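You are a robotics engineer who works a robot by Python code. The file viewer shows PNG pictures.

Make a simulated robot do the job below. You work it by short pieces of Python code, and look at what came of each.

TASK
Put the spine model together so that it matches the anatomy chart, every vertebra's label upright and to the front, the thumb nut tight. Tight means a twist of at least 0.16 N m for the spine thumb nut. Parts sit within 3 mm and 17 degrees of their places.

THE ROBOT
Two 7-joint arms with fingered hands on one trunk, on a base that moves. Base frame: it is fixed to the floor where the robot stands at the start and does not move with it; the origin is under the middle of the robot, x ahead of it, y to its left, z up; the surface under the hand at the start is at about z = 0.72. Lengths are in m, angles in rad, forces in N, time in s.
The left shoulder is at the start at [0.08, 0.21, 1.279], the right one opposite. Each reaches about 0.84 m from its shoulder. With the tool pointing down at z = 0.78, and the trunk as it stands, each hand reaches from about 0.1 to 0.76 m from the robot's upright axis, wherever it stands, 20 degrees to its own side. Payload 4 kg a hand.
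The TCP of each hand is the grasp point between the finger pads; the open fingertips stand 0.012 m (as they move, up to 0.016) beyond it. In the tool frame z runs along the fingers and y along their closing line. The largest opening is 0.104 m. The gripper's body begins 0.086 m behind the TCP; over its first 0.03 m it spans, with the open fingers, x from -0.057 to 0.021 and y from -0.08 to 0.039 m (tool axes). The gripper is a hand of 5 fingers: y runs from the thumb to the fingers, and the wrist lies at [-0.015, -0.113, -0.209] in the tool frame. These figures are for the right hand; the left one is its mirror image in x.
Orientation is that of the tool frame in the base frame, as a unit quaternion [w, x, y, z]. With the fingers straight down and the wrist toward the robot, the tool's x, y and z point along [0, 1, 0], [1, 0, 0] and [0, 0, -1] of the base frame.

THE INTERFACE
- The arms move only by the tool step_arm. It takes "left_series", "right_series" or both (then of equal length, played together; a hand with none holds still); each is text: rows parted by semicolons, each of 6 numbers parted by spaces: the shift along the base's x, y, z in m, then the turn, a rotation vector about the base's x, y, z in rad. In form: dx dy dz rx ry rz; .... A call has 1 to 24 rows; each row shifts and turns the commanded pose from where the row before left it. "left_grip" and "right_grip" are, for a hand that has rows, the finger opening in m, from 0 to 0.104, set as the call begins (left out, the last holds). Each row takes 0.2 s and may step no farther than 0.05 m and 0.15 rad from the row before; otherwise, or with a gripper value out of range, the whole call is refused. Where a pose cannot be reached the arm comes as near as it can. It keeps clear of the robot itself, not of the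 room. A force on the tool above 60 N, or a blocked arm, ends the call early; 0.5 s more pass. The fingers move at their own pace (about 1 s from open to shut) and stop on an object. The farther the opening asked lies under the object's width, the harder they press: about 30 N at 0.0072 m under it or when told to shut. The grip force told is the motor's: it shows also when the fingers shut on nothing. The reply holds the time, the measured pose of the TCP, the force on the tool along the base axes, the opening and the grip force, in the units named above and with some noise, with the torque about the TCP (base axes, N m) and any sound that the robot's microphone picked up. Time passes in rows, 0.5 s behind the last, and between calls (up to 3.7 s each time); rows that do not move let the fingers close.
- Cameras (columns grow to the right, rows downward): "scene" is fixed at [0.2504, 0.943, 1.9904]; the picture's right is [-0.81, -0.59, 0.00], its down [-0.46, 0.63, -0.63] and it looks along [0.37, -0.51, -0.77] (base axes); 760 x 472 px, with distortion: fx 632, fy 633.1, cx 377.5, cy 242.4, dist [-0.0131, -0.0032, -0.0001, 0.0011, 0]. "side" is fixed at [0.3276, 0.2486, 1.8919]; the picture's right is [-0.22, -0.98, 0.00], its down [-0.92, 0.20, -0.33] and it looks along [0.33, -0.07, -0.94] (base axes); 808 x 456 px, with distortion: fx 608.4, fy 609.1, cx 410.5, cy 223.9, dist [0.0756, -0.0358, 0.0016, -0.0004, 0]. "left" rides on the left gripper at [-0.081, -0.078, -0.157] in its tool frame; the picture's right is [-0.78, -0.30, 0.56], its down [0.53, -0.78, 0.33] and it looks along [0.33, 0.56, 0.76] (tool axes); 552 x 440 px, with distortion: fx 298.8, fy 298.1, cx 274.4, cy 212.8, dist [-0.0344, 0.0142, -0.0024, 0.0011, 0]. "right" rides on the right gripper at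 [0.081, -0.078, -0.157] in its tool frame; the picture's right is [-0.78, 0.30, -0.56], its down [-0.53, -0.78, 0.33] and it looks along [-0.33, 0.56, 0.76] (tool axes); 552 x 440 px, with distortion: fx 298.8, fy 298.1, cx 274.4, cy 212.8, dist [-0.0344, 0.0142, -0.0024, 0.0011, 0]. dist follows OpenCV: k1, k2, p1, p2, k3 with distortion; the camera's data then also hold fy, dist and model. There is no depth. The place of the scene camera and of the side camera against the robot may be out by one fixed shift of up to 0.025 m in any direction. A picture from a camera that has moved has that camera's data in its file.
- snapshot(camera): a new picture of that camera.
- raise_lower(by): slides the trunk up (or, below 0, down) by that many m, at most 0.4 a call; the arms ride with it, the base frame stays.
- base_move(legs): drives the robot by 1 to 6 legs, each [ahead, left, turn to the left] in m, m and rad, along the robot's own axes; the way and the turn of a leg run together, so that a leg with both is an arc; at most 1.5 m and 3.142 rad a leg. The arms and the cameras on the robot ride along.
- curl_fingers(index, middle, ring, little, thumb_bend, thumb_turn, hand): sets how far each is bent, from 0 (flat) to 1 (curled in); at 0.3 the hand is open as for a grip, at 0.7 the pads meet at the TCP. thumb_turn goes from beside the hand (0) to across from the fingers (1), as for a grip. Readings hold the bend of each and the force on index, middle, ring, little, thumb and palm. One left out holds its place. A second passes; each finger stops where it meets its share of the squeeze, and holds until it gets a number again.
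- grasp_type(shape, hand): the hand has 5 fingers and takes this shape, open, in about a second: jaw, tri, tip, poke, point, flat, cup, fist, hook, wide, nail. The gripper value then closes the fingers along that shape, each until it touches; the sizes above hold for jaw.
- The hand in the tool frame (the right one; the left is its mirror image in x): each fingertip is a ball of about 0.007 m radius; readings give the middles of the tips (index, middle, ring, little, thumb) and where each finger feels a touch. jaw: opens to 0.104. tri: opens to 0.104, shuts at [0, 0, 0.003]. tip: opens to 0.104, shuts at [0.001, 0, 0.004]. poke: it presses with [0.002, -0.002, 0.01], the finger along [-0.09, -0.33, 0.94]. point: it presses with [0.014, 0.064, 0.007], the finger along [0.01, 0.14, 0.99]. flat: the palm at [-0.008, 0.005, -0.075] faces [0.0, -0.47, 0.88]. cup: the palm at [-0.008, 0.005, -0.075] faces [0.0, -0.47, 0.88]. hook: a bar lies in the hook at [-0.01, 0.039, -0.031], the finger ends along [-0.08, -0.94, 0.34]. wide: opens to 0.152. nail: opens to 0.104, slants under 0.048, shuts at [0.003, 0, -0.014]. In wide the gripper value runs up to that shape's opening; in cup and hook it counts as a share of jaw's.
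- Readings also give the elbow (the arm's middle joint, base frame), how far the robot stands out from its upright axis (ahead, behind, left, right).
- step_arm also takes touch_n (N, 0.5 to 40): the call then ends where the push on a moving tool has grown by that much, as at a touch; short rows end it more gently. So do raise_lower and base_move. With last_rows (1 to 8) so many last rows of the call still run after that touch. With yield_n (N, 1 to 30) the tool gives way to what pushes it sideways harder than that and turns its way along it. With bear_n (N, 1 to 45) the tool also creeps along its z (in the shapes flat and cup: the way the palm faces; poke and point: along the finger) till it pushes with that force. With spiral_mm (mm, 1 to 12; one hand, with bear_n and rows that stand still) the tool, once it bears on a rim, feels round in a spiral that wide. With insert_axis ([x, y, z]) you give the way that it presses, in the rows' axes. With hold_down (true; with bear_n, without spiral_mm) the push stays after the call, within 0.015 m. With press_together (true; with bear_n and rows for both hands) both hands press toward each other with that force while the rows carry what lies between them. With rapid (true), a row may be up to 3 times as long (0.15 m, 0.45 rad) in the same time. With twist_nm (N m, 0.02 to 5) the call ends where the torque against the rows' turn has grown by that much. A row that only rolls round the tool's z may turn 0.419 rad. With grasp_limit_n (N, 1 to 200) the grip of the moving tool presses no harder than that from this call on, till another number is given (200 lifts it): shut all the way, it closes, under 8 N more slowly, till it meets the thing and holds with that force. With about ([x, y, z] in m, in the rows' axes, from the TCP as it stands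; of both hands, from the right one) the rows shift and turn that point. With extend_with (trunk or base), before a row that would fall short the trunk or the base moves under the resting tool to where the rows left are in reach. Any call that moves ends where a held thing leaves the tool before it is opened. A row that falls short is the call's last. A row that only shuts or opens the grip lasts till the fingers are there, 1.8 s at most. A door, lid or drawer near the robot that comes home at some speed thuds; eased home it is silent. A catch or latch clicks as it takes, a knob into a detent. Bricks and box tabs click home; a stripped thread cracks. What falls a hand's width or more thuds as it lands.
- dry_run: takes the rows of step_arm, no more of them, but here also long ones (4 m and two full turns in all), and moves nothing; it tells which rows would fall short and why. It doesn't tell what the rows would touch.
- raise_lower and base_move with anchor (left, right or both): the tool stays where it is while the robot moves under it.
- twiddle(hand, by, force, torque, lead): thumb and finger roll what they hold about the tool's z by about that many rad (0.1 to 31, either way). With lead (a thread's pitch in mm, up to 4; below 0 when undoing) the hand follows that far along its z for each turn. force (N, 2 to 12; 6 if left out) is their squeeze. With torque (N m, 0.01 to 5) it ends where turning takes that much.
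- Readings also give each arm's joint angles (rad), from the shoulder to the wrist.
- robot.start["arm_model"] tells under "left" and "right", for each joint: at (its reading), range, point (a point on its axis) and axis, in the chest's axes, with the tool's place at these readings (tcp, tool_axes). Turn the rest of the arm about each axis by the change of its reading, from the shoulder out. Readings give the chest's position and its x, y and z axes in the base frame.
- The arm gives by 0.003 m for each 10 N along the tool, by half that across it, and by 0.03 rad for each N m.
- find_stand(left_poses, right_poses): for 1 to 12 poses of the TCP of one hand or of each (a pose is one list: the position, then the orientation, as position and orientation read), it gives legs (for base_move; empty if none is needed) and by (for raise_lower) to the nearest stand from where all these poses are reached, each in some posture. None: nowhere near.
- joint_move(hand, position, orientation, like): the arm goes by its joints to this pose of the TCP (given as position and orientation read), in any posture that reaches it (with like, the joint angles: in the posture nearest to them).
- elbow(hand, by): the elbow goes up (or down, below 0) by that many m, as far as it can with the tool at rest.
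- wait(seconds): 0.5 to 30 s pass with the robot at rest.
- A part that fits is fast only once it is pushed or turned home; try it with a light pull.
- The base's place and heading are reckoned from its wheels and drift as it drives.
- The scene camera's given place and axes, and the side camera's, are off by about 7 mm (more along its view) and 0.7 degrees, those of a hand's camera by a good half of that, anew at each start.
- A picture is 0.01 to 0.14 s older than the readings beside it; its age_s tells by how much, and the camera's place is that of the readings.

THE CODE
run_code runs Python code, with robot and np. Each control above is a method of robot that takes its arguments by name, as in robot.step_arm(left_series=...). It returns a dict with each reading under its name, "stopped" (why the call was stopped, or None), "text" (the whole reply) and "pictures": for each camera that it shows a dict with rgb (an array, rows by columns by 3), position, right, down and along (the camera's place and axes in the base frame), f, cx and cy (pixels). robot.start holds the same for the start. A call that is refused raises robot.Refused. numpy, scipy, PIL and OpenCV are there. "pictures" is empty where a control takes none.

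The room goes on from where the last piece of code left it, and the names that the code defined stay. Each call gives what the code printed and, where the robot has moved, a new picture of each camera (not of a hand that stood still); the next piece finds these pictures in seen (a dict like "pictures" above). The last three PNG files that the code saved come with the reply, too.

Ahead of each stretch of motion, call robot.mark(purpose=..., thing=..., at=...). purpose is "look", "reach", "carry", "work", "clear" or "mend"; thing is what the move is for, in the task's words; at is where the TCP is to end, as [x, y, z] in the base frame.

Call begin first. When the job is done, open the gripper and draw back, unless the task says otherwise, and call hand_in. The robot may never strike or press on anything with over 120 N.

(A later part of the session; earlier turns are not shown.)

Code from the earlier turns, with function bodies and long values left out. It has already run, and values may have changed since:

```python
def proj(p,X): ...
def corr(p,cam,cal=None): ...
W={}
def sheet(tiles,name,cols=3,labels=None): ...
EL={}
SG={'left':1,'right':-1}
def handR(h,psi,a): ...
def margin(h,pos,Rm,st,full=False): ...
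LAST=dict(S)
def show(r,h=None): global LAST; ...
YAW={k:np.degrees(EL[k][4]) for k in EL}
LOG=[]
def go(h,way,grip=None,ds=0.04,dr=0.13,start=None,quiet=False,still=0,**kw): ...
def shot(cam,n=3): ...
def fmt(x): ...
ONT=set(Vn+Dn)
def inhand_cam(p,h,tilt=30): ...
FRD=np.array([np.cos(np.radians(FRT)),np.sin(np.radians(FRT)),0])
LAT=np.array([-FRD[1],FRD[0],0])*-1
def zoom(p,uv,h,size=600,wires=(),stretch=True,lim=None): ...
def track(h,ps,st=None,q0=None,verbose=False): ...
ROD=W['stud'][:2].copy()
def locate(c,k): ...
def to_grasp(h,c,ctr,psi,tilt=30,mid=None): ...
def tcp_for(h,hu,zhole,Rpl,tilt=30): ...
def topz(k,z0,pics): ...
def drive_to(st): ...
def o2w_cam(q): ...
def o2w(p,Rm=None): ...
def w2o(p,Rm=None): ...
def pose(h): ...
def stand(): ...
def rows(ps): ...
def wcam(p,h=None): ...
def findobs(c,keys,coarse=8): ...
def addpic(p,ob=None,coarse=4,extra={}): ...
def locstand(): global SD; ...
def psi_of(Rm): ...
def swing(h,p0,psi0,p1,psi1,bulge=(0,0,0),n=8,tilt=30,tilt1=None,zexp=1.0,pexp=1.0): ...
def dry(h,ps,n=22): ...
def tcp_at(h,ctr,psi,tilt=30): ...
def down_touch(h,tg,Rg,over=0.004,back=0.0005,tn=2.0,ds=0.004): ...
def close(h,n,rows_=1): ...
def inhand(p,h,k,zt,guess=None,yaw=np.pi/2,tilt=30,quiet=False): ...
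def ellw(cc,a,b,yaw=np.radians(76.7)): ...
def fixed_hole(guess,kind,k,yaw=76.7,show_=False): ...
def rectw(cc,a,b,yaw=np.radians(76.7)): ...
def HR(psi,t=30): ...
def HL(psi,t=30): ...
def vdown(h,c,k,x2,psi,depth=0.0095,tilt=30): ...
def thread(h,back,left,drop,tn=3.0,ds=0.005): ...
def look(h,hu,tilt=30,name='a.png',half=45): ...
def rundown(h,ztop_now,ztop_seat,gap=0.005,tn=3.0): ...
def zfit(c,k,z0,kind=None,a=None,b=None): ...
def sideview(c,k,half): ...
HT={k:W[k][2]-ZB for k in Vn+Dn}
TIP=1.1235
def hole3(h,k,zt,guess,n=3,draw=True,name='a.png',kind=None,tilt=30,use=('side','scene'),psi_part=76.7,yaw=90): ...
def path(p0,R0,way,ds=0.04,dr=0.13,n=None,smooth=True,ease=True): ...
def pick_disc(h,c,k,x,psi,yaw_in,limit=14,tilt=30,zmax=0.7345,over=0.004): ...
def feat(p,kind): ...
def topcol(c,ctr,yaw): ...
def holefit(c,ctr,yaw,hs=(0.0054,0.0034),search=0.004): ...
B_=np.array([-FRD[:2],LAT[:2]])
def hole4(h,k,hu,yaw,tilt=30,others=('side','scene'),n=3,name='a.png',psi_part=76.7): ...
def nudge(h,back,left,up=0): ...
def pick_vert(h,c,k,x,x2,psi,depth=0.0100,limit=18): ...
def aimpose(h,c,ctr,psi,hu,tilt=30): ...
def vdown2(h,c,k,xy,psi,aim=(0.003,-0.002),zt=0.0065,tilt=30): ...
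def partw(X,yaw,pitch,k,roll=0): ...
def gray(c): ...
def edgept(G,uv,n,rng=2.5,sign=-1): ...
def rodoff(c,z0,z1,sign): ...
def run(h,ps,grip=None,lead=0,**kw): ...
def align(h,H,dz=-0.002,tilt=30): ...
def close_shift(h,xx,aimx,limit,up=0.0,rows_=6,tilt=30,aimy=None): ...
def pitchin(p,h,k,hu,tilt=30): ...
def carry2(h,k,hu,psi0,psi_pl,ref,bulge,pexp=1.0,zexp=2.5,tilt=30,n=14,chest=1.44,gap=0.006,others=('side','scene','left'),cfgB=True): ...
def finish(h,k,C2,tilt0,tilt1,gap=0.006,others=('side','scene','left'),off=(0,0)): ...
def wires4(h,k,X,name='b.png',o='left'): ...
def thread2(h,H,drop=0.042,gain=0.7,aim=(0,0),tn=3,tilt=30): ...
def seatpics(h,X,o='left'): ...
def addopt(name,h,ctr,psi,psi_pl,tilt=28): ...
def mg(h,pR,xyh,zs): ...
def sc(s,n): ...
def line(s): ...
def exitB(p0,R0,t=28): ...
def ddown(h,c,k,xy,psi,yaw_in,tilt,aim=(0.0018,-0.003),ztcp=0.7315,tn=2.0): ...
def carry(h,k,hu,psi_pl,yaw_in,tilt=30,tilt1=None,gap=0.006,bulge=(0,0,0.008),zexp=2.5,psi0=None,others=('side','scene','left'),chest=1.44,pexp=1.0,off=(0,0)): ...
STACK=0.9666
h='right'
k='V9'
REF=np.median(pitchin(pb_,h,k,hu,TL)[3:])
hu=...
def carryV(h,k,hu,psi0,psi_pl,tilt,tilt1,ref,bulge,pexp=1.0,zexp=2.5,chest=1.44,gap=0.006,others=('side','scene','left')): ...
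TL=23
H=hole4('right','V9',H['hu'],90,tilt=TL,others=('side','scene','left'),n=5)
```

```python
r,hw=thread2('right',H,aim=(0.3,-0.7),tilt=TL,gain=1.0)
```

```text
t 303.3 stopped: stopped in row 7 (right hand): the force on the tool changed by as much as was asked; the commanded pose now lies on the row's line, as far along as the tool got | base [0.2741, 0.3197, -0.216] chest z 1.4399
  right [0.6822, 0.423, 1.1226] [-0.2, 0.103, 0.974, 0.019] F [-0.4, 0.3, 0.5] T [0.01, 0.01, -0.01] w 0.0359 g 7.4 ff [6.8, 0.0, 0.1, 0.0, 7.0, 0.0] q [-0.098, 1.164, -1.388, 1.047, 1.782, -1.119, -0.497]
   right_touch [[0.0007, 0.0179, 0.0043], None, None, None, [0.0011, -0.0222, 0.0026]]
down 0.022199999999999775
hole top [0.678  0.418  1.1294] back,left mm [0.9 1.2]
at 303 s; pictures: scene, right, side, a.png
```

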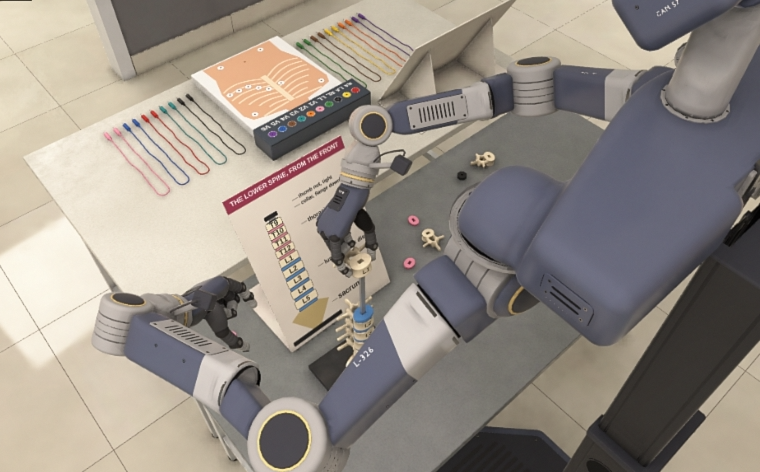

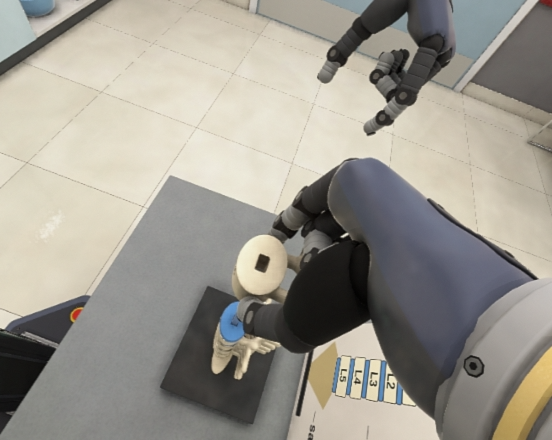

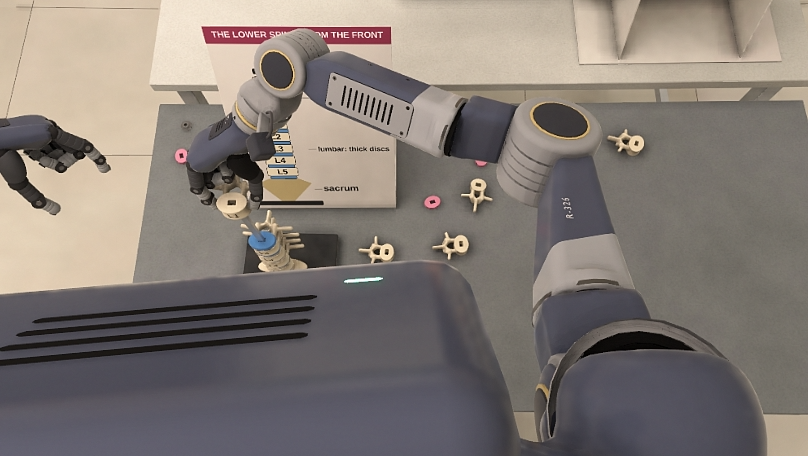

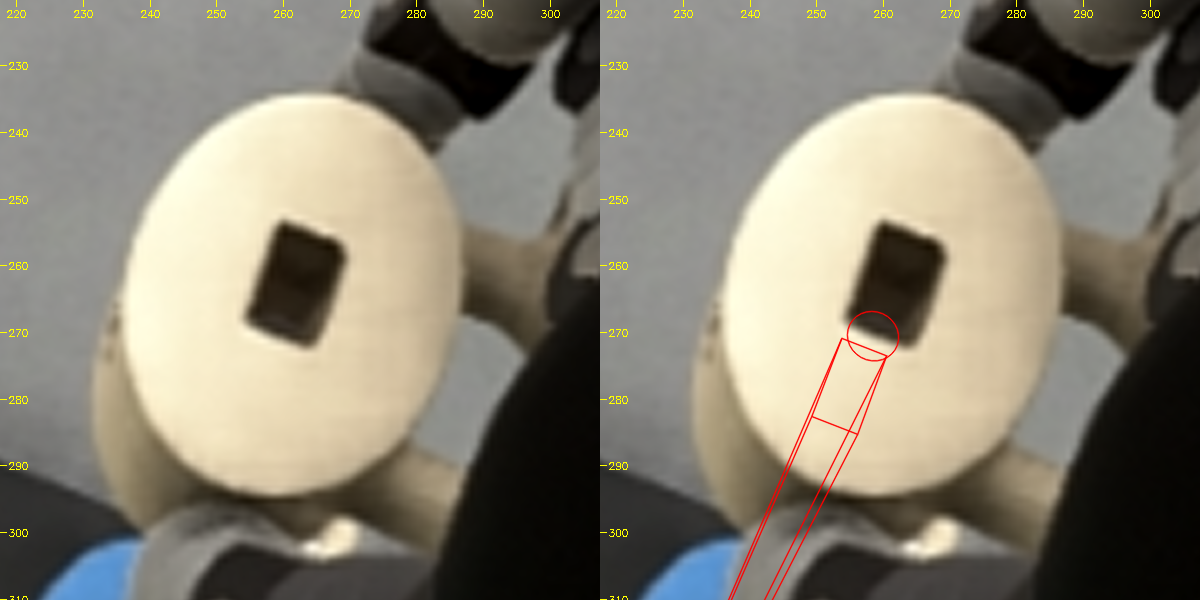

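```python
H=hole4('right','V9',H['hu']+[0,0.001,0],90,tilt=TL,others=('side','scene','left'),n=4); wires4('right','V9',H['X'])
```

```text
in hand (-0.0037 -0.0021) 11.8 x 7.9 yaw 90.2 e0.08 | by hand cam: back,left [0.2 2.6] z 1.1294 yaw off 1.2 []
    side [1.3 3.1] score 86 e0.04
    scene [0.2 2.2] score 73 e0.08
    left [0.2 0.2] score 90 e0.06
ALL back,left [0.2 2.4] z 1.1305
at 303 s; pictures: b.png
```

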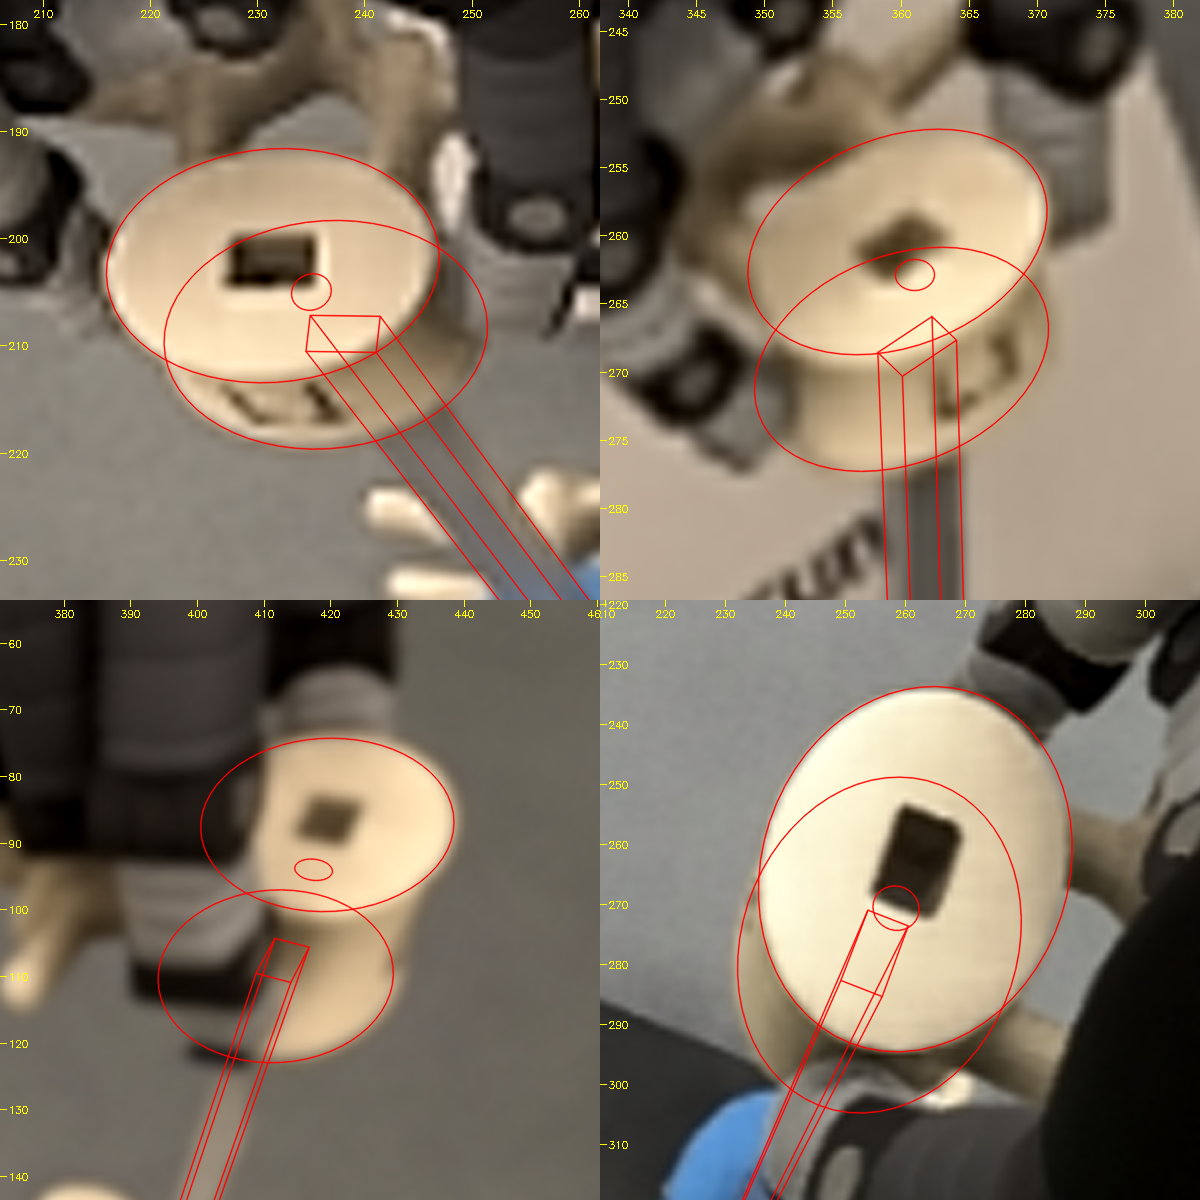

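```python
def rethread(h,H,aim=(0,0),gain=0.9,drop=0.02,tilt=30,tn=2.5):
    p,Rm=pose(h); d=(FRD*(H['off'][0]-aim[0])-LAT*(H['off'][1]-aim[1]))/1000*gain
    r=go(h,[(p+d*0.4+[0,0,0.002],Rm),(p+d+[0,0,0.0015],Rm),(p+d+[0,0,-drop],Rm)],ds=0.003,touch_n=tn); print('down',p[2]-r[h+'_position'][2],(B_@(pose(h)[0]-p)[:2]*1000).round(1))
    return r,look(h,H['hu'],tilt=tilt)
r,hw=rethread('right',H,aim=(0.3,0),tilt=TL,drop=0.024,tn=3)
```

```text
t 305.8 stopped: stopped in row 10 (right hand): the force on the tool changed by as much as was asked; the commanded pose now lies on the row's line, as far along as the tool got | base [0.2741, 0.3197, -0.216] chest z 1.4399
  right [0.6826, 0.4199, 1.1046] [-0.199, 0.104, 0.974, 0.019] F [0.3, 1.8, -1.1] T [0.03, -0.02, -0.01] w 0.0349 g 6.6 ff [7.4, 0.0, 0.1, 0.1, 6.0, 0.0] q [-0.094, 1.126, -1.388, 1.028, 1.766, -1.107, -0.532]
   right_touch [[0.0016, 0.0177, 0.0036], None, None, None, [0.0022, -0.0233, 0.0033]]
down 0.017999999999999794 [ 1.1 -2.9]
hole top [0.6778 0.4163 1.1115] back,left mm [ 1.1 -0.6]
at 306 s; pictures: scene, right, side, a.png
```

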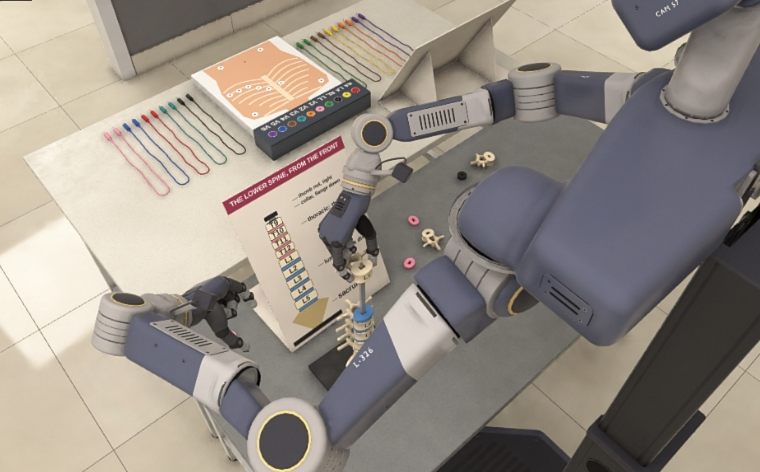

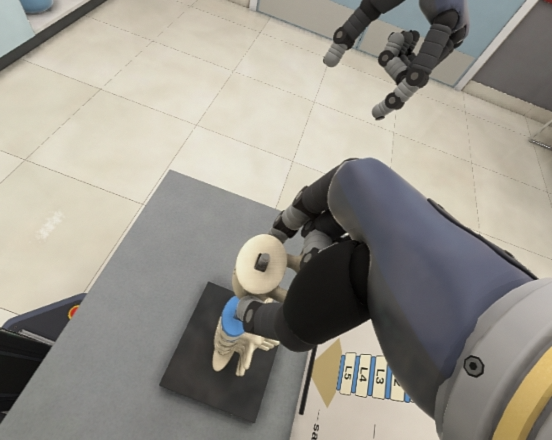

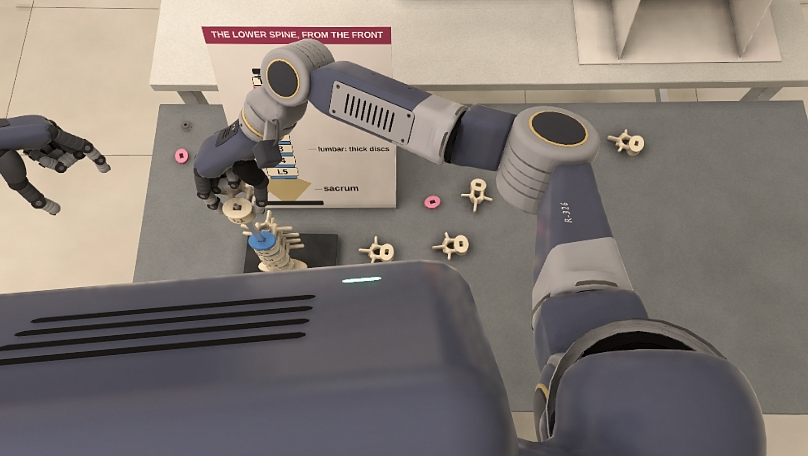

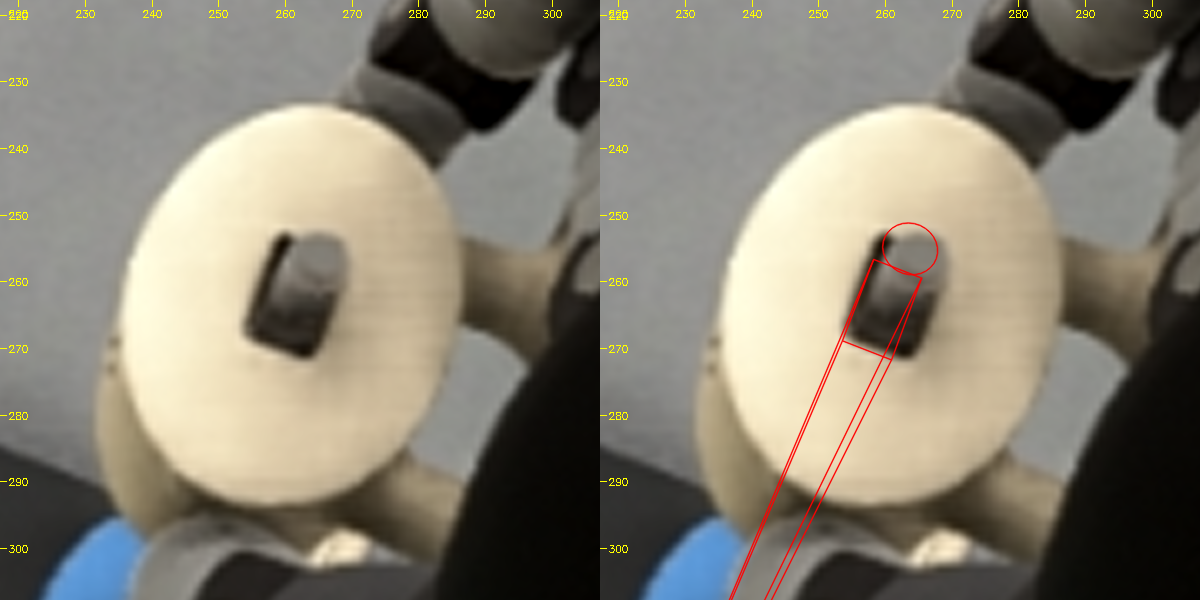

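```python
r=nudge('right',0.0,0.8)
r=rundown('right',hw[2]+0.0007,STACK+HT['V9'],tn=3)
seatpics('right',np.r_[ROD,STACK+HT['V9']])
```

```text
t 306.5 stopped: None | base [0.2741, 0.3196, -0.216] chest z 1.44
  right [0.6825, 0.4203, 1.1047] [-0.199, 0.104, 0.974, 0.019] F [1.9, 0.1, -1.0] T [0.01, 0.01, 0.01] w 0.0349 g 7.2 ff [6.6, 0.1, 0.0, 0.0, 6.6, 0.0] q [-0.098, 1.127, -1.388, 1.028, 1.765, -1.107, -0.529]
   right_touch [[0.0015, 0.0174, 0.0039], None, None, None, [0.0018, -0.0229, 0.0036]]
clearance at the seat [0.0122 0.1633 0.2623] other arm [0.1876 0.2038 0.2766] chest then 1.3189719733654455
t 308.5 stopped: None | base [0.2741, 0.3197, -0.216] chest z 1.3242
  right [0.6816, 0.4212, 0.9896] [-0.199, 0.104, 0.974, 0.019] F [2.4, -1.4, -0.6] T [0.04, 0.04, -0.03] w 0.0345 g 6.8 ff [7.2, 0.1, 0.0, 0.0, 7.4, 0.0] q [-0.098, 1.129, -1.389, 1.03, 1.765, -1.105, -0.525]
   right_touch [[0.0003, 0.0175, 0.0038], None, None, None, [0.0001, -0.0229, 0.0028]]
t 309.7 stopped: the force on the tool changed by as much as was asked; the commanded pose is now the measured one | base [0.2741, 0.3197, -0.216] chest z 1.321
  right [0.6817, 0.4225, 0.9852] [-0.199, 0.104, 0.974, 0.019] F [2.7, -0.7, 0.3] T [0.0, -0.05, -0.03] w 0.0332 g 6.8 ff [6.8, 0.0, 0.0, 0.0, 6.6, 0.0] q [-0.101, 1.126, -1.384, 1.021, 1.765, -1.107, -0.532]
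   right_touch [[0.0013, 0.0172, 0.0033], None, None, None, [0.001, -0.0239, 0.0041]]
top of part at 0.9926752707304272 expected 0.9911472440958725
at 310 s; pictures: scene, right, left, side, a.png
```

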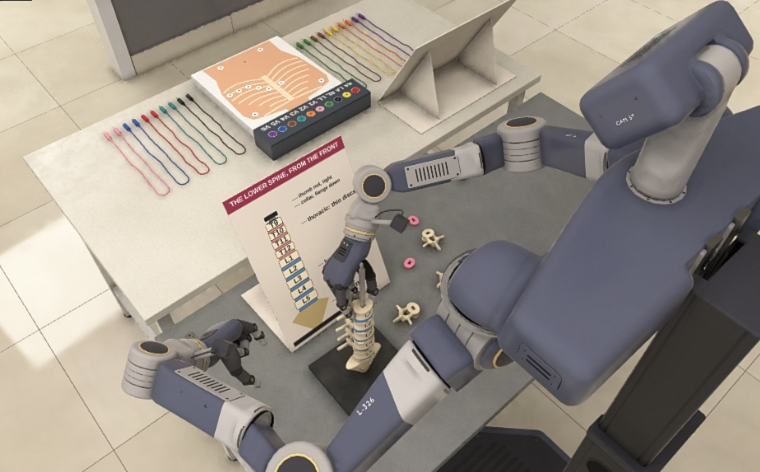

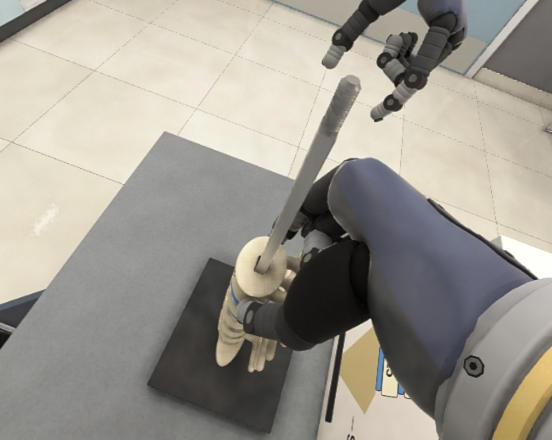

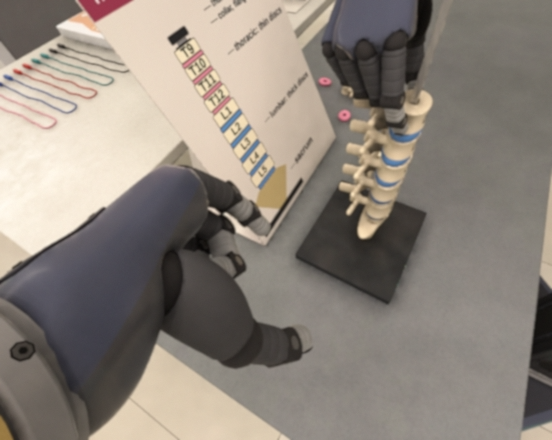

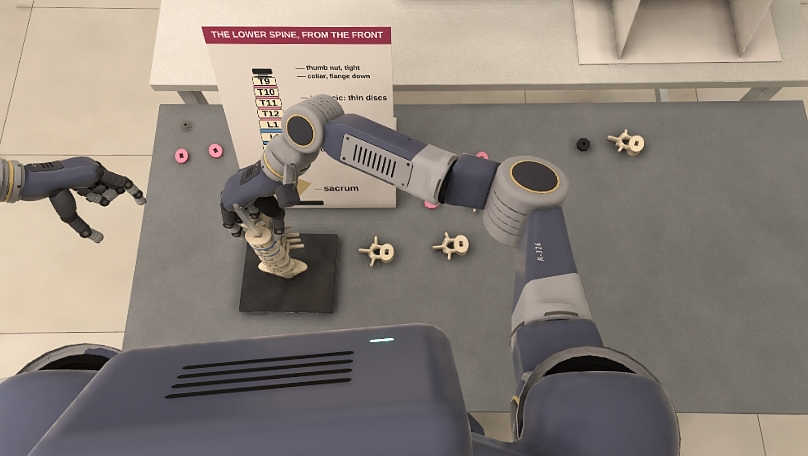

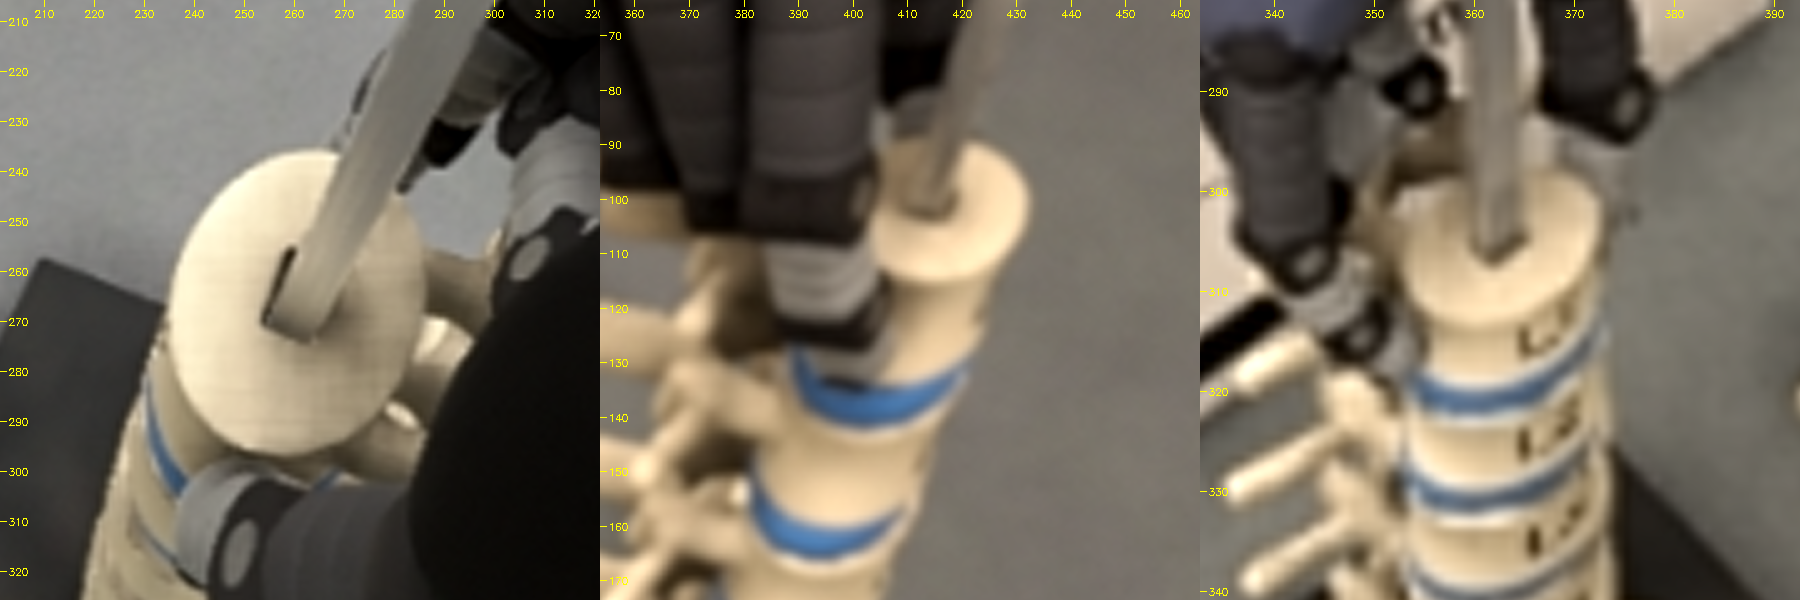

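```python
STACK=0.9912; h='right'; st=stand(); TL=10
p0,R0=pose(h); psp=YAW['P4']+90; print(W['P4'],psp)
Rg=HR(psp,TL); pP=np.r_[W['P4'][:2],0.727]-Rg@np.array([0.003,-0.002,-0.014]); ph=pP+[0,0,0.03]
for z in (1.2,1.25,1.32): print(z,margin(h,pP,Rg,(*st[:3],z),True))
w0=exitB(p0,R0,22); w0[2]=(w0[2][0]-FRD*0.003,w0[2][1]); w0[3]=(w0[3][0]-LAT*0.02,w0[3][1])
zc=1.25; dz=st[3]-zc
way=w0+swing(h,w0[-1][0],71,ph+[0,0,dz],psp,n=10,tilt=22,tilt1=TL,bulge=(-0.07,-0.03,0))
ps=path(p0,R0,way,0.04,0.13); tr=track(h,ps[1:],verbose=True); print(len(ps),tr); print(dry(h,ps))
print(track(h,[(pP+[0,0,z],Rg) for z in(0.03,0)],(*st[:3],zc),tr[1]))
```

```text
[0.7731 0.1048 0.725 ] 8.292282066092625
1.2 (np.float64(0.9779276920748925), array([ 0.7511,  0.7191, -1.5508,  1.2279,  0.7653, -0.6645,  0.255 ]), array([ 0.3983, -0.0769,  0.974 ]))
1.25 (np.float64(0.7988927206893459), array([ 0.6626,  0.804 , -1.7607,  1.0489,  0.8743, -0.4258,  0.3577]), array([ 0.4272, -0.0841,  1.0446]))
1.32 (np.float64(0.46057571449775625), array([ 0.4575,  0.7744, -1.8456,  0.7106,  1.3014, -0.1824,  0.0703]), array([ 0.4579, -0.0517,  1.1093]))
[0.685 0.419 0.996] [-0.12  1.15 -1.36  0.99  1.77 -1.13 -0.53] [0.57 0.05 1.19] [0.015 0.166 0.274]
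[0.696 0.41  1.011] [-0.11  1.18 -1.34  0.98  1.79 -1.17 -0.54] [0.58 0.05 1.2 ] [0.027 0.161 0.29 ]
[0.702 0.38  1.021] [-0.03  1.19 -1.34  1.02  1.8  -1.21 -0.56] [0.57 0.02 1.2 ] [0.022 0.157 0.3  ]
[0.694 0.344 1.022] [ 0.13  1.16 -1.38  1.18  1.77 -1.19 -0.49] [ 0.55 -0.02  1.2 ] [0.031 0.165 0.301]
[0.681 0.312 1.015] [ 0.29  1.13 -1.44  1.33  1.72 -1.15 -0.44] [ 0.53 -0.05  1.19] [0.055 0.177 0.294]
[0.669 0.284 0.996] [ 0.45  1.07 -1.52  1.48  1.61 -1.06 -0.33] [ 0.5  -0.08  1.18] [0.082 0.179 0.275]
[0.664 0.259 0.971] [ 0.59  1.02 -1.61  1.57  1.49 -0.97 -0.24] [ 0.47 -0.1   1.16] [0.109 0.171 0.251]
[0.665 0.235 0.947] [ 0.71  0.98 -1.69  1.61  1.38 -0.89 -0.17] [ 0.44 -0.12  1.16] [0.137 0.158 0.227]
[0.672 0.21  0.923] [ 0.8   0.94 -1.76  1.61  1.27 -0.82 -0.1 ] [ 0.41 -0.12  1.15] [0.167 0.14  0.203]
[0.685 0.186 0.899] [ 0.86  0.91 -1.8   1.57  1.17 -0.74 -0.02] [ 0.4  -0.12  1.14] [0.198 0.117 0.179]
[0.703 0.162 0.876] [ 0.88  0.87 -1.82  1.5   1.07 -0.68  0.07] [ 0.39 -0.12  1.13] [0.229 0.085 0.156]
[0.726 0.14  0.853] [ 0.86  0.85 -1.8   1.4   0.98 -0.62  0.17] [ 0.39 -0.11  1.13] [0.239 0.055 0.133]
[0.752 0.12  0.831] [ 0.8   0.83 -1.77  1.28  0.89 -0.57  0.28] [ 0.4  -0.1   1.12] [0.242 0.039 0.111]
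[0.768 0.109 0.819] [ 0.74  0.82 -1.73  1.2   0.85 -0.54  0.34] [ 0.41 -0.09  1.12] [0.244 0.04  0.099]
[0.775 0.105 0.814] [ 0.72  0.81 -1.72  1.16  0.83 -0.53  0.37] [ 0.42 -0.09  1.12] [0.246 0.044 0.094]
16 ('margin 0.75 jump 0.16', array([ 0.72,  0.81, -1.72,  1.16,  0.83, -0.53,  0.37]), 'rod,chart,table', array([0.015, 0.039, 0.094]))
every row is in reach
('margin 0.85 jump 0.11', array([ 0.67,  0.77, -1.71,  1.05,  0.86, -0.45,  0.3 ]), 'rod,chart,table', array([ 0.246,  0.051, -0.007]))
at 310 s; pictures: scene, side
```

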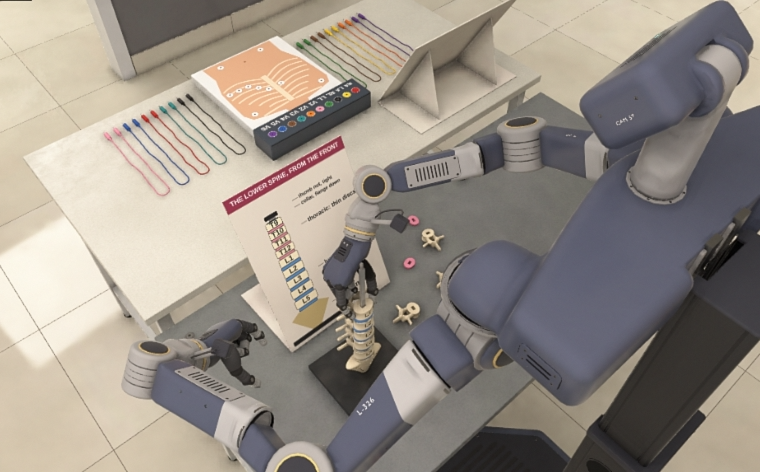

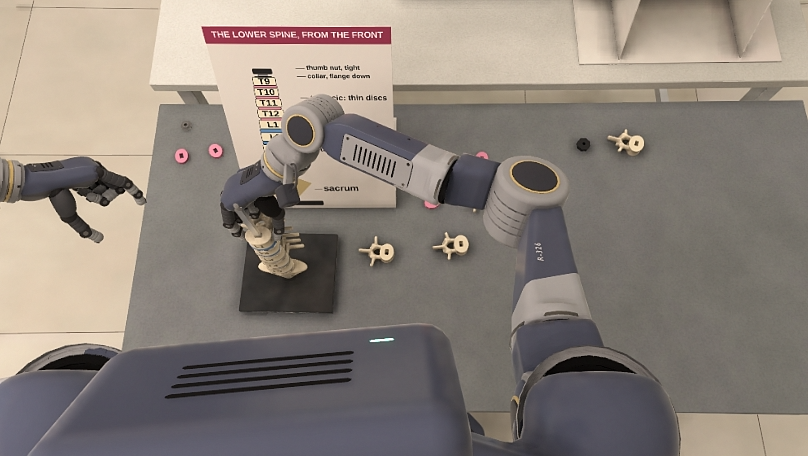

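```python
ph=np.r_[pP[:2],0.752]
way=w0+swing(h,w0[-1][0],71,ph,psp,n=10,tilt=22,tilt1=TL,bulge=(-0.07,-0.04,0.01))
ps=path(p0,R0,way,0.04,0.13); print(len(ps),track(h,ps[1:]))
robot.mark(purpose='clear',thing='vertebra L1',at=[float(v) for v in ps[5][0]])
r=robot.grasp_type(shape='nail',hand='right'); show(r,h); print(r['right_fingertips'])
r=run(h,ps[:6])
if not r['stopped']:
    robot.mark(purpose='reach',thing='thin pink disc',at=[float(v) for v in pP])
    r=run(h,ps[5:],grip=0.038); print(r['right_fingertips'])
    if not r['stopped']:
        p_=shot(h,3); print(addpic(p_).keys()); c=locstand(); x,x2=locate(c,'P4')
        ps0=shot('side',5); pc0=shot('scene',5); topz('V9',STACK,[ps0,pc0])
        sheet([zoom(c,(270,270),70),zoom(corr(pc0,'scene'),proj(corr(pc0,'scene'),np.r_[ROD,0.92])[0],42)],'a.png',2)
```

```text
17 ('margin 0.73 jump 0.16', array([ 0.6 ,  0.73, -1.68,  0.91,  0.94, -0.37,  0.19]), 'rod,chart,table', array([0.015, 0.034, 0.032]))
t 310.6 stopped: None | base [0.2741, 0.3197, -0.216] chest z 1.321
  right [0.6814, 0.422, 0.9844] [-0.2, 0.103, 0.974, 0.019] F [0.7, -0.2, -0.2] T [-0.01, 0.0, 0.0] w 0.1015 g 0.1 ff [0.1, 0.0, 0.0, 0.0, 0.0, 0.1] q [-0.101, 1.126, -1.386, 1.023, 1.765, -1.107, -0.532]
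[[0.0, 0.0569, 0.003], [-0.0089, -0.0041, -0.0479], [-0.0248, -0.006, -0.0578], [-0.0352, -0.0071, -0.0635], [0.0002, -0.0579, 0.0019]]
t 312.8 stopped: None | base [0.2741, 0.3197, -0.216] chest z 1.3212
  right [0.6844, 0.3167, 1.0142] [-0.188, 0.16, 0.968, 0.032] F [-0.2, -0.3, -0.2] T [0.01, 0.03, 0.01] w 0.1039 g 0.0 ff [0.0, 0.1, 0.0, 0.0, 0.0, 0.0] q [0.283, 1.121, -1.426, 1.333, 1.717, -1.164, -0.447]
t 316.0 stopped: None | base [0.2741, 0.3197, -0.216] chest z 1.3202
  right [0.7795, 0.1064, 0.7512] [-0.066, 0.649, 0.756, 0.059] F [-0.1, -0.5, -0.5] T [-0.01, -0.04, 0.02] w 0.0398 g 0.2 ff [0.0, 0.0, 0.0, 0.1, 0.0, 0.0] q [0.623, 0.675, -1.585, 0.925, 0.923, -0.408, 0.099]
[[0.0013, 0.0258, -0.0149], [-0.0088, -0.0041, -0.047], [-0.0255, -0.0073, -0.0565], [-0.0369, -0.0081, -0.0617], [0.0008, -0.027, -0.0154]]
dict_keys(['P4'])
drift [-0.0007 -0.0022 -0.0057] last pic [-0.0002  0.001  -0.0003  0.0006  0.0002  0.0002] ['P4'] rms 0.51
P4 hole (0.7731 0.1054) 9.4 x 6.9 yaw -84.8 | ell (0.7721 0.1055) 34.6 x 27.9 yaw -79.8 map [0.7731 0.1048 0.725 ]
side (0.6774 0.4182) 41.2 x 31.2 yaw 76.2 0.14
scene (0.6765 0.4179) 41.6 x 31.9 yaw 76.9 0.15
top [0.6768 0.4181 0.9916] [array([0.08, 0.28]), array([-0.19, -0.15])]
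at 316 s; pictures: scene, right, side, a.png
```

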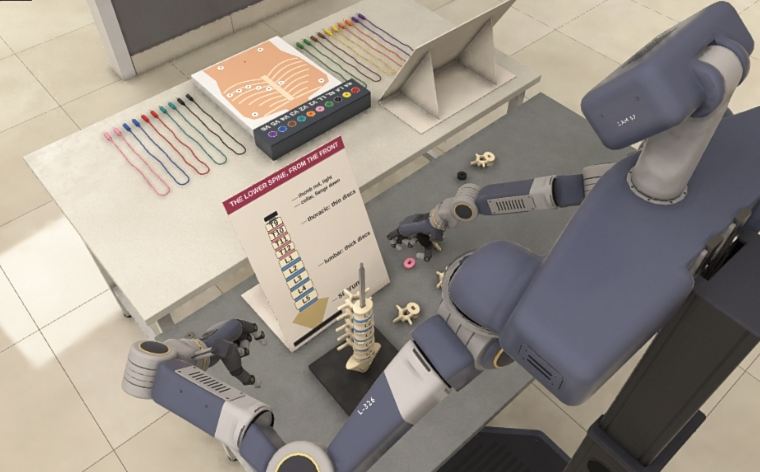

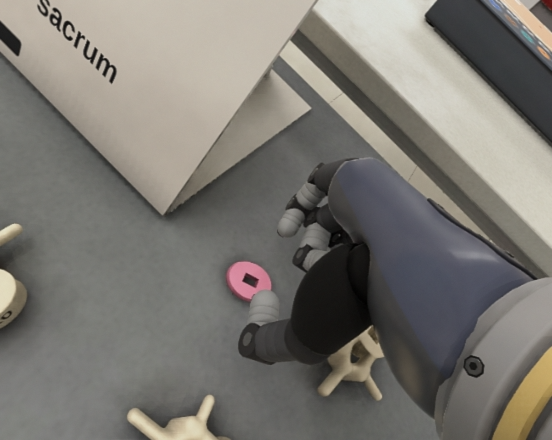

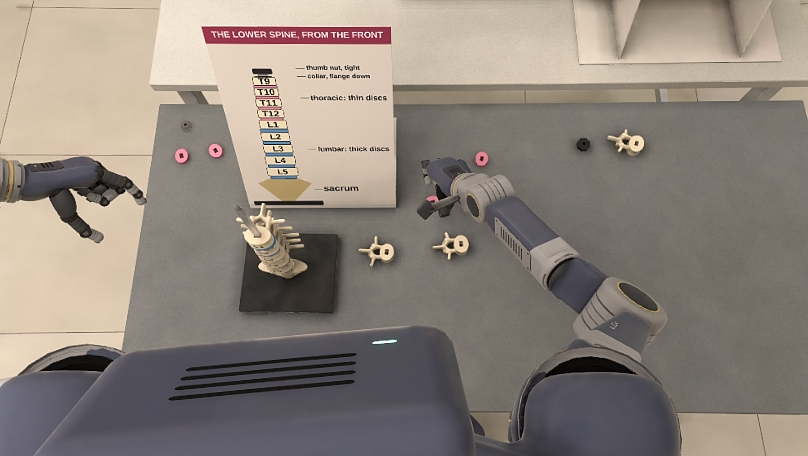

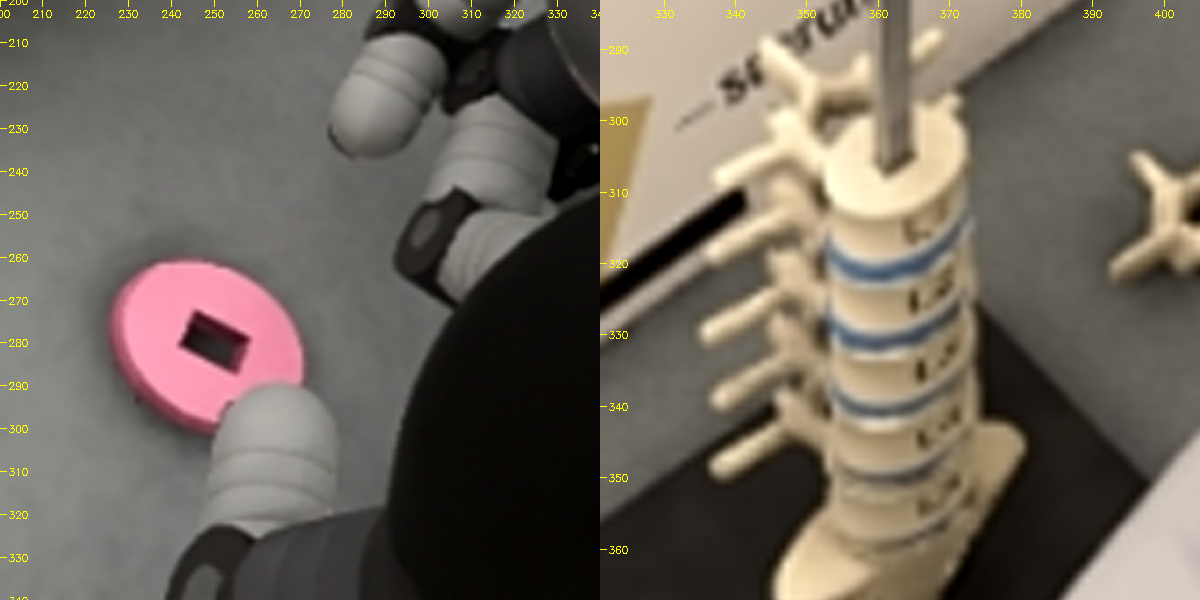

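```python
STACK=0.9916
xh,s_,e=holefit(c,W['P4'],EL['P4'][4]); print(fmt(xh),s_,e,np.degrees(EL['P4'][4]),YAW['P4'])
def pdown(h,c,k,xy,psi,yaw_in,tilt,aim=(-0.0008,-0.001),ztcp=0.7115,tn=2.0):
    tg,Rg=aimpose(h,c,[xy[0],xy[1],W[k][2]],psi,[aim[0]*SG[h],aim[1],W[k][2]-ztcp],tilt)
    r=down_touch(h,tg,Rg,over=0.004,tn=tn,back=0.0002); print('target',tg,'at',pose(h)[0],r[h+'_fingertips'][0],r[h+'_fingertips'][4])
    pa_=shot(h,3); zt=W[k][2]-r[h+'_position'][2]; q,Ru=inhand_cam(pa_,h,tilt); x,s_,e=holefit(q,[aim[0]*SG[h],aim[1],zt],np.radians(yaw_in)); print('in hand',fmt(x),'zt',zt)
    sheet([zoom(q,(275,265),55,wires=[ellw([x[0],x[1],zt],EL[k][2],EL[k][3],x[4])])],'a.png',1)
    return r,pa_,x,zt
r,pa_,x,zt=pdown('right',c,'P4',xh,np.degrees(xh[4])+90,0,10)
```

```text
(0.7731 0.1048) 11.5 x 7.6 yaw -83.2 103.96539 0.0711479613233223 -81.70771793390738 -81.70771793390738
t 319.3 stopped: None | base [0.2741, 0.3197, -0.216] chest z 1.3202
  right [0.7767, 0.1075, 0.7132] [-0.067, 0.659, 0.747, 0.058] F [-0.6, 0.0, 1.5] T [-0.01, 0.02, 0.0] w 0.037 g 0.0 ff [0.4, 0.0, 0.0, 0.0, 0.8, 0.0] q [0.511, 0.648, -1.559, 0.752, 1.035, -0.298, 0.017]
   right_touch [None, None, None, None, [-0.0022, -0.0227, -0.0067]]
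   a touch in row 11; it went on from row 12 
target [0.7744 0.1045 0.7118] at [0.7743 0.1047 0.7132] [0.0013, 0.0258, -0.0149] [0.0021, -0.0272, -0.0147]
in hand (0.0009 -0.0009) 11.3 x 7.3 yaw -0.7 zt 0.011792141140546275
at 319 s; pictures: scene, right, side, a.png
```

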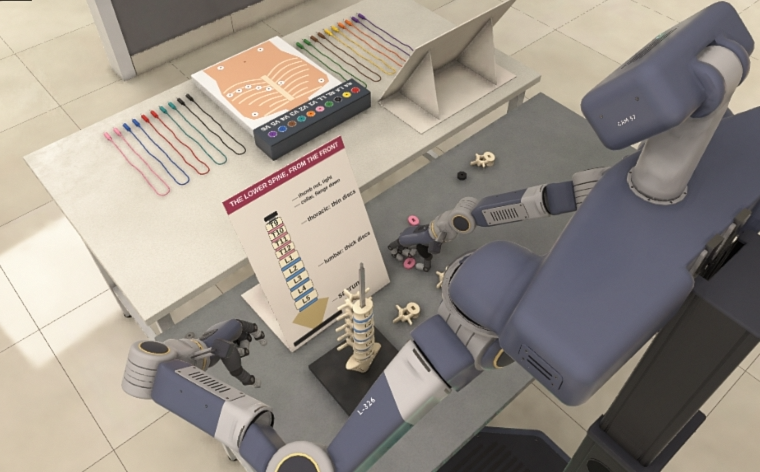

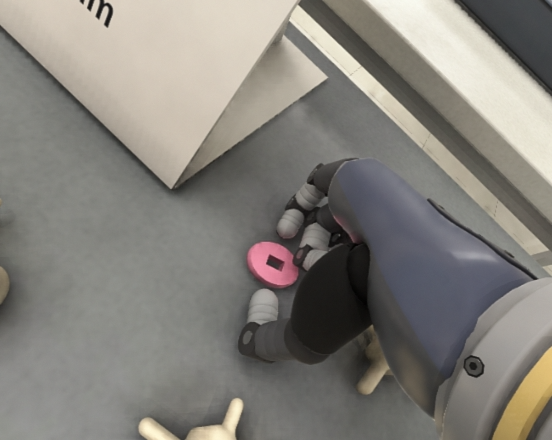

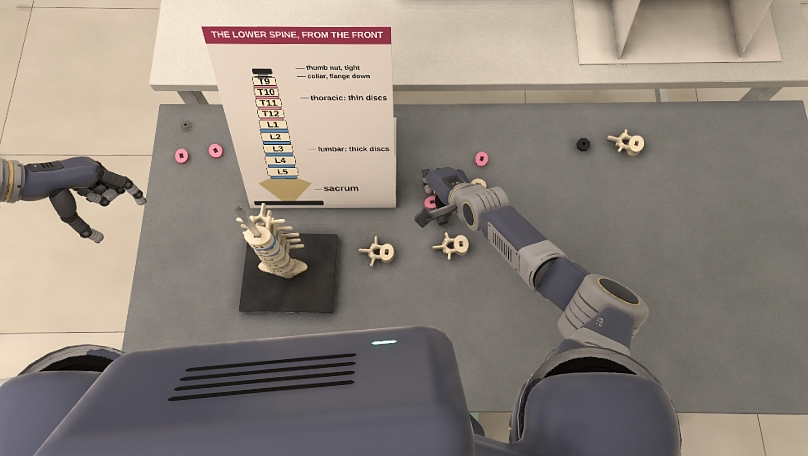

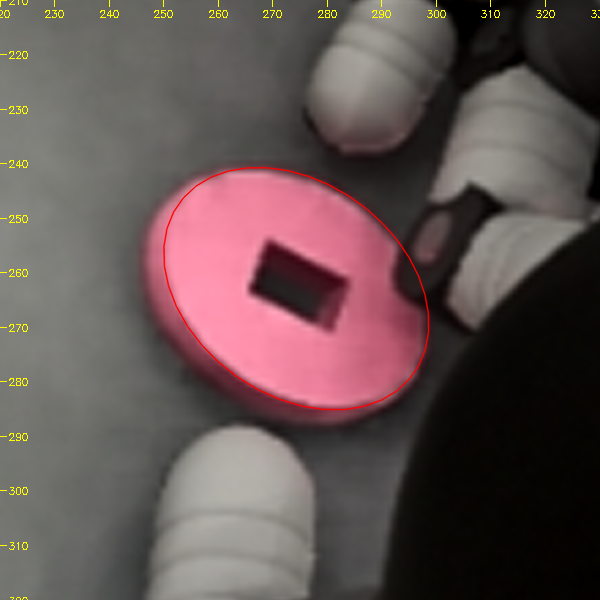

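```python
def pin(h,k,hu,yaw_in,tilt,n=3):
    p_=shot(h,n); q,Ru=inhand_cam(p_,h,tilt); x,s_,e=holefit(q,hu,np.radians(yaw_in)); print('in hand',fmt(x),'score %.0f'%s_)
    return x,zoom(q,(275,265),55,wires=[ellw([x[0],x[1],hu[2]],EL[k][2],EL[k][3],x[4])])
h='right'; k='P4'; TL=10; zt=0.0125
r=robot.step_arm(right_series='; '.join(['0 0 0 0 0 0']*5),right_grip=0.0,grasp_limit_n=5,bear_n=3); show(r,h); print(r['right_fingertips'][0],r['right_fingertips'][4])
x,t1=pin(h,k,np.array([0.0009,-0.001,zt]),0,TL); hu=np.r_[x[:2],zt]
if r['right_width']>0.018 and r['right_grip_force']>2:
    robot.mark(purpose='carry',thing='thin pink disc',at=[float(v) for v in tcp_for(h,hu,STACK+HT[k],HR(-13.3,TL),TL)])
    r=robot.step_arm(right_series='0 0 0.008 0 0 0; 0 0 0.008 0 0 0'); show(r,h); print(r['right_fingertips'][0],r['right_fingertips'][4])
    x,t2=pin(h,k,hu,0,TL); hu=np.r_[x[:2],zt]
    sheet([t1,t2],'a.png',2)
```

```text
t 321.5 stopped: None | base [0.2741, 0.3197, -0.216] chest z 1.3202
  right [0.7765, 0.1071, 0.7127] [-0.067, 0.659, 0.747, 0.058] F [-1.2, -0.2, 2.5] T [0.03, 0.03, 0.0] w 0.0213 g 5.0 ff [6.8, 0.0, 0.0, 0.1, 9.0, 0.0] q [0.51, 0.648, -1.557, 0.747, 1.045, -0.295, 0.009]
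   right_touch [[0.0023, 0.013, -0.0118], None, None, None, [0.0014, -0.0144, -0.0106]]
[0.003, 0.0185, -0.0138] [0.002, -0.0193, -0.0147]
in hand (-0.0000 -0.0011) 11.2 x 7.4 yaw -2.9 score 97
t 322.4 stopped: None | base [0.2741, 0.3197, -0.216] chest z 1.3202
  right [0.7746, 0.1064, 0.7295] [-0.066, 0.659, 0.747, 0.058] F [-1.2, 0.4, 0.6] T [0.0, -0.01, 0.0] w 0.0214 g 3.3 ff [3.9, 0.0, 0.0, 0.1, 3.6, 0.1] q [0.578, 0.639, -1.552, 0.845, 0.918, -0.356, 0.093]
   right_touch [[0.0016, 0.0121, -0.0132], None, None, None, [0.002, -0.0148, -0.0132]]
[0.0028, 0.0169, -0.0129] [0.0026, -0.021, -0.0147]
in hand (0.0001 -0.0022) 11.1 x 7.4 yaw -1.8 score 94
at 322 s; pictures: scene, right, side, a.png
```

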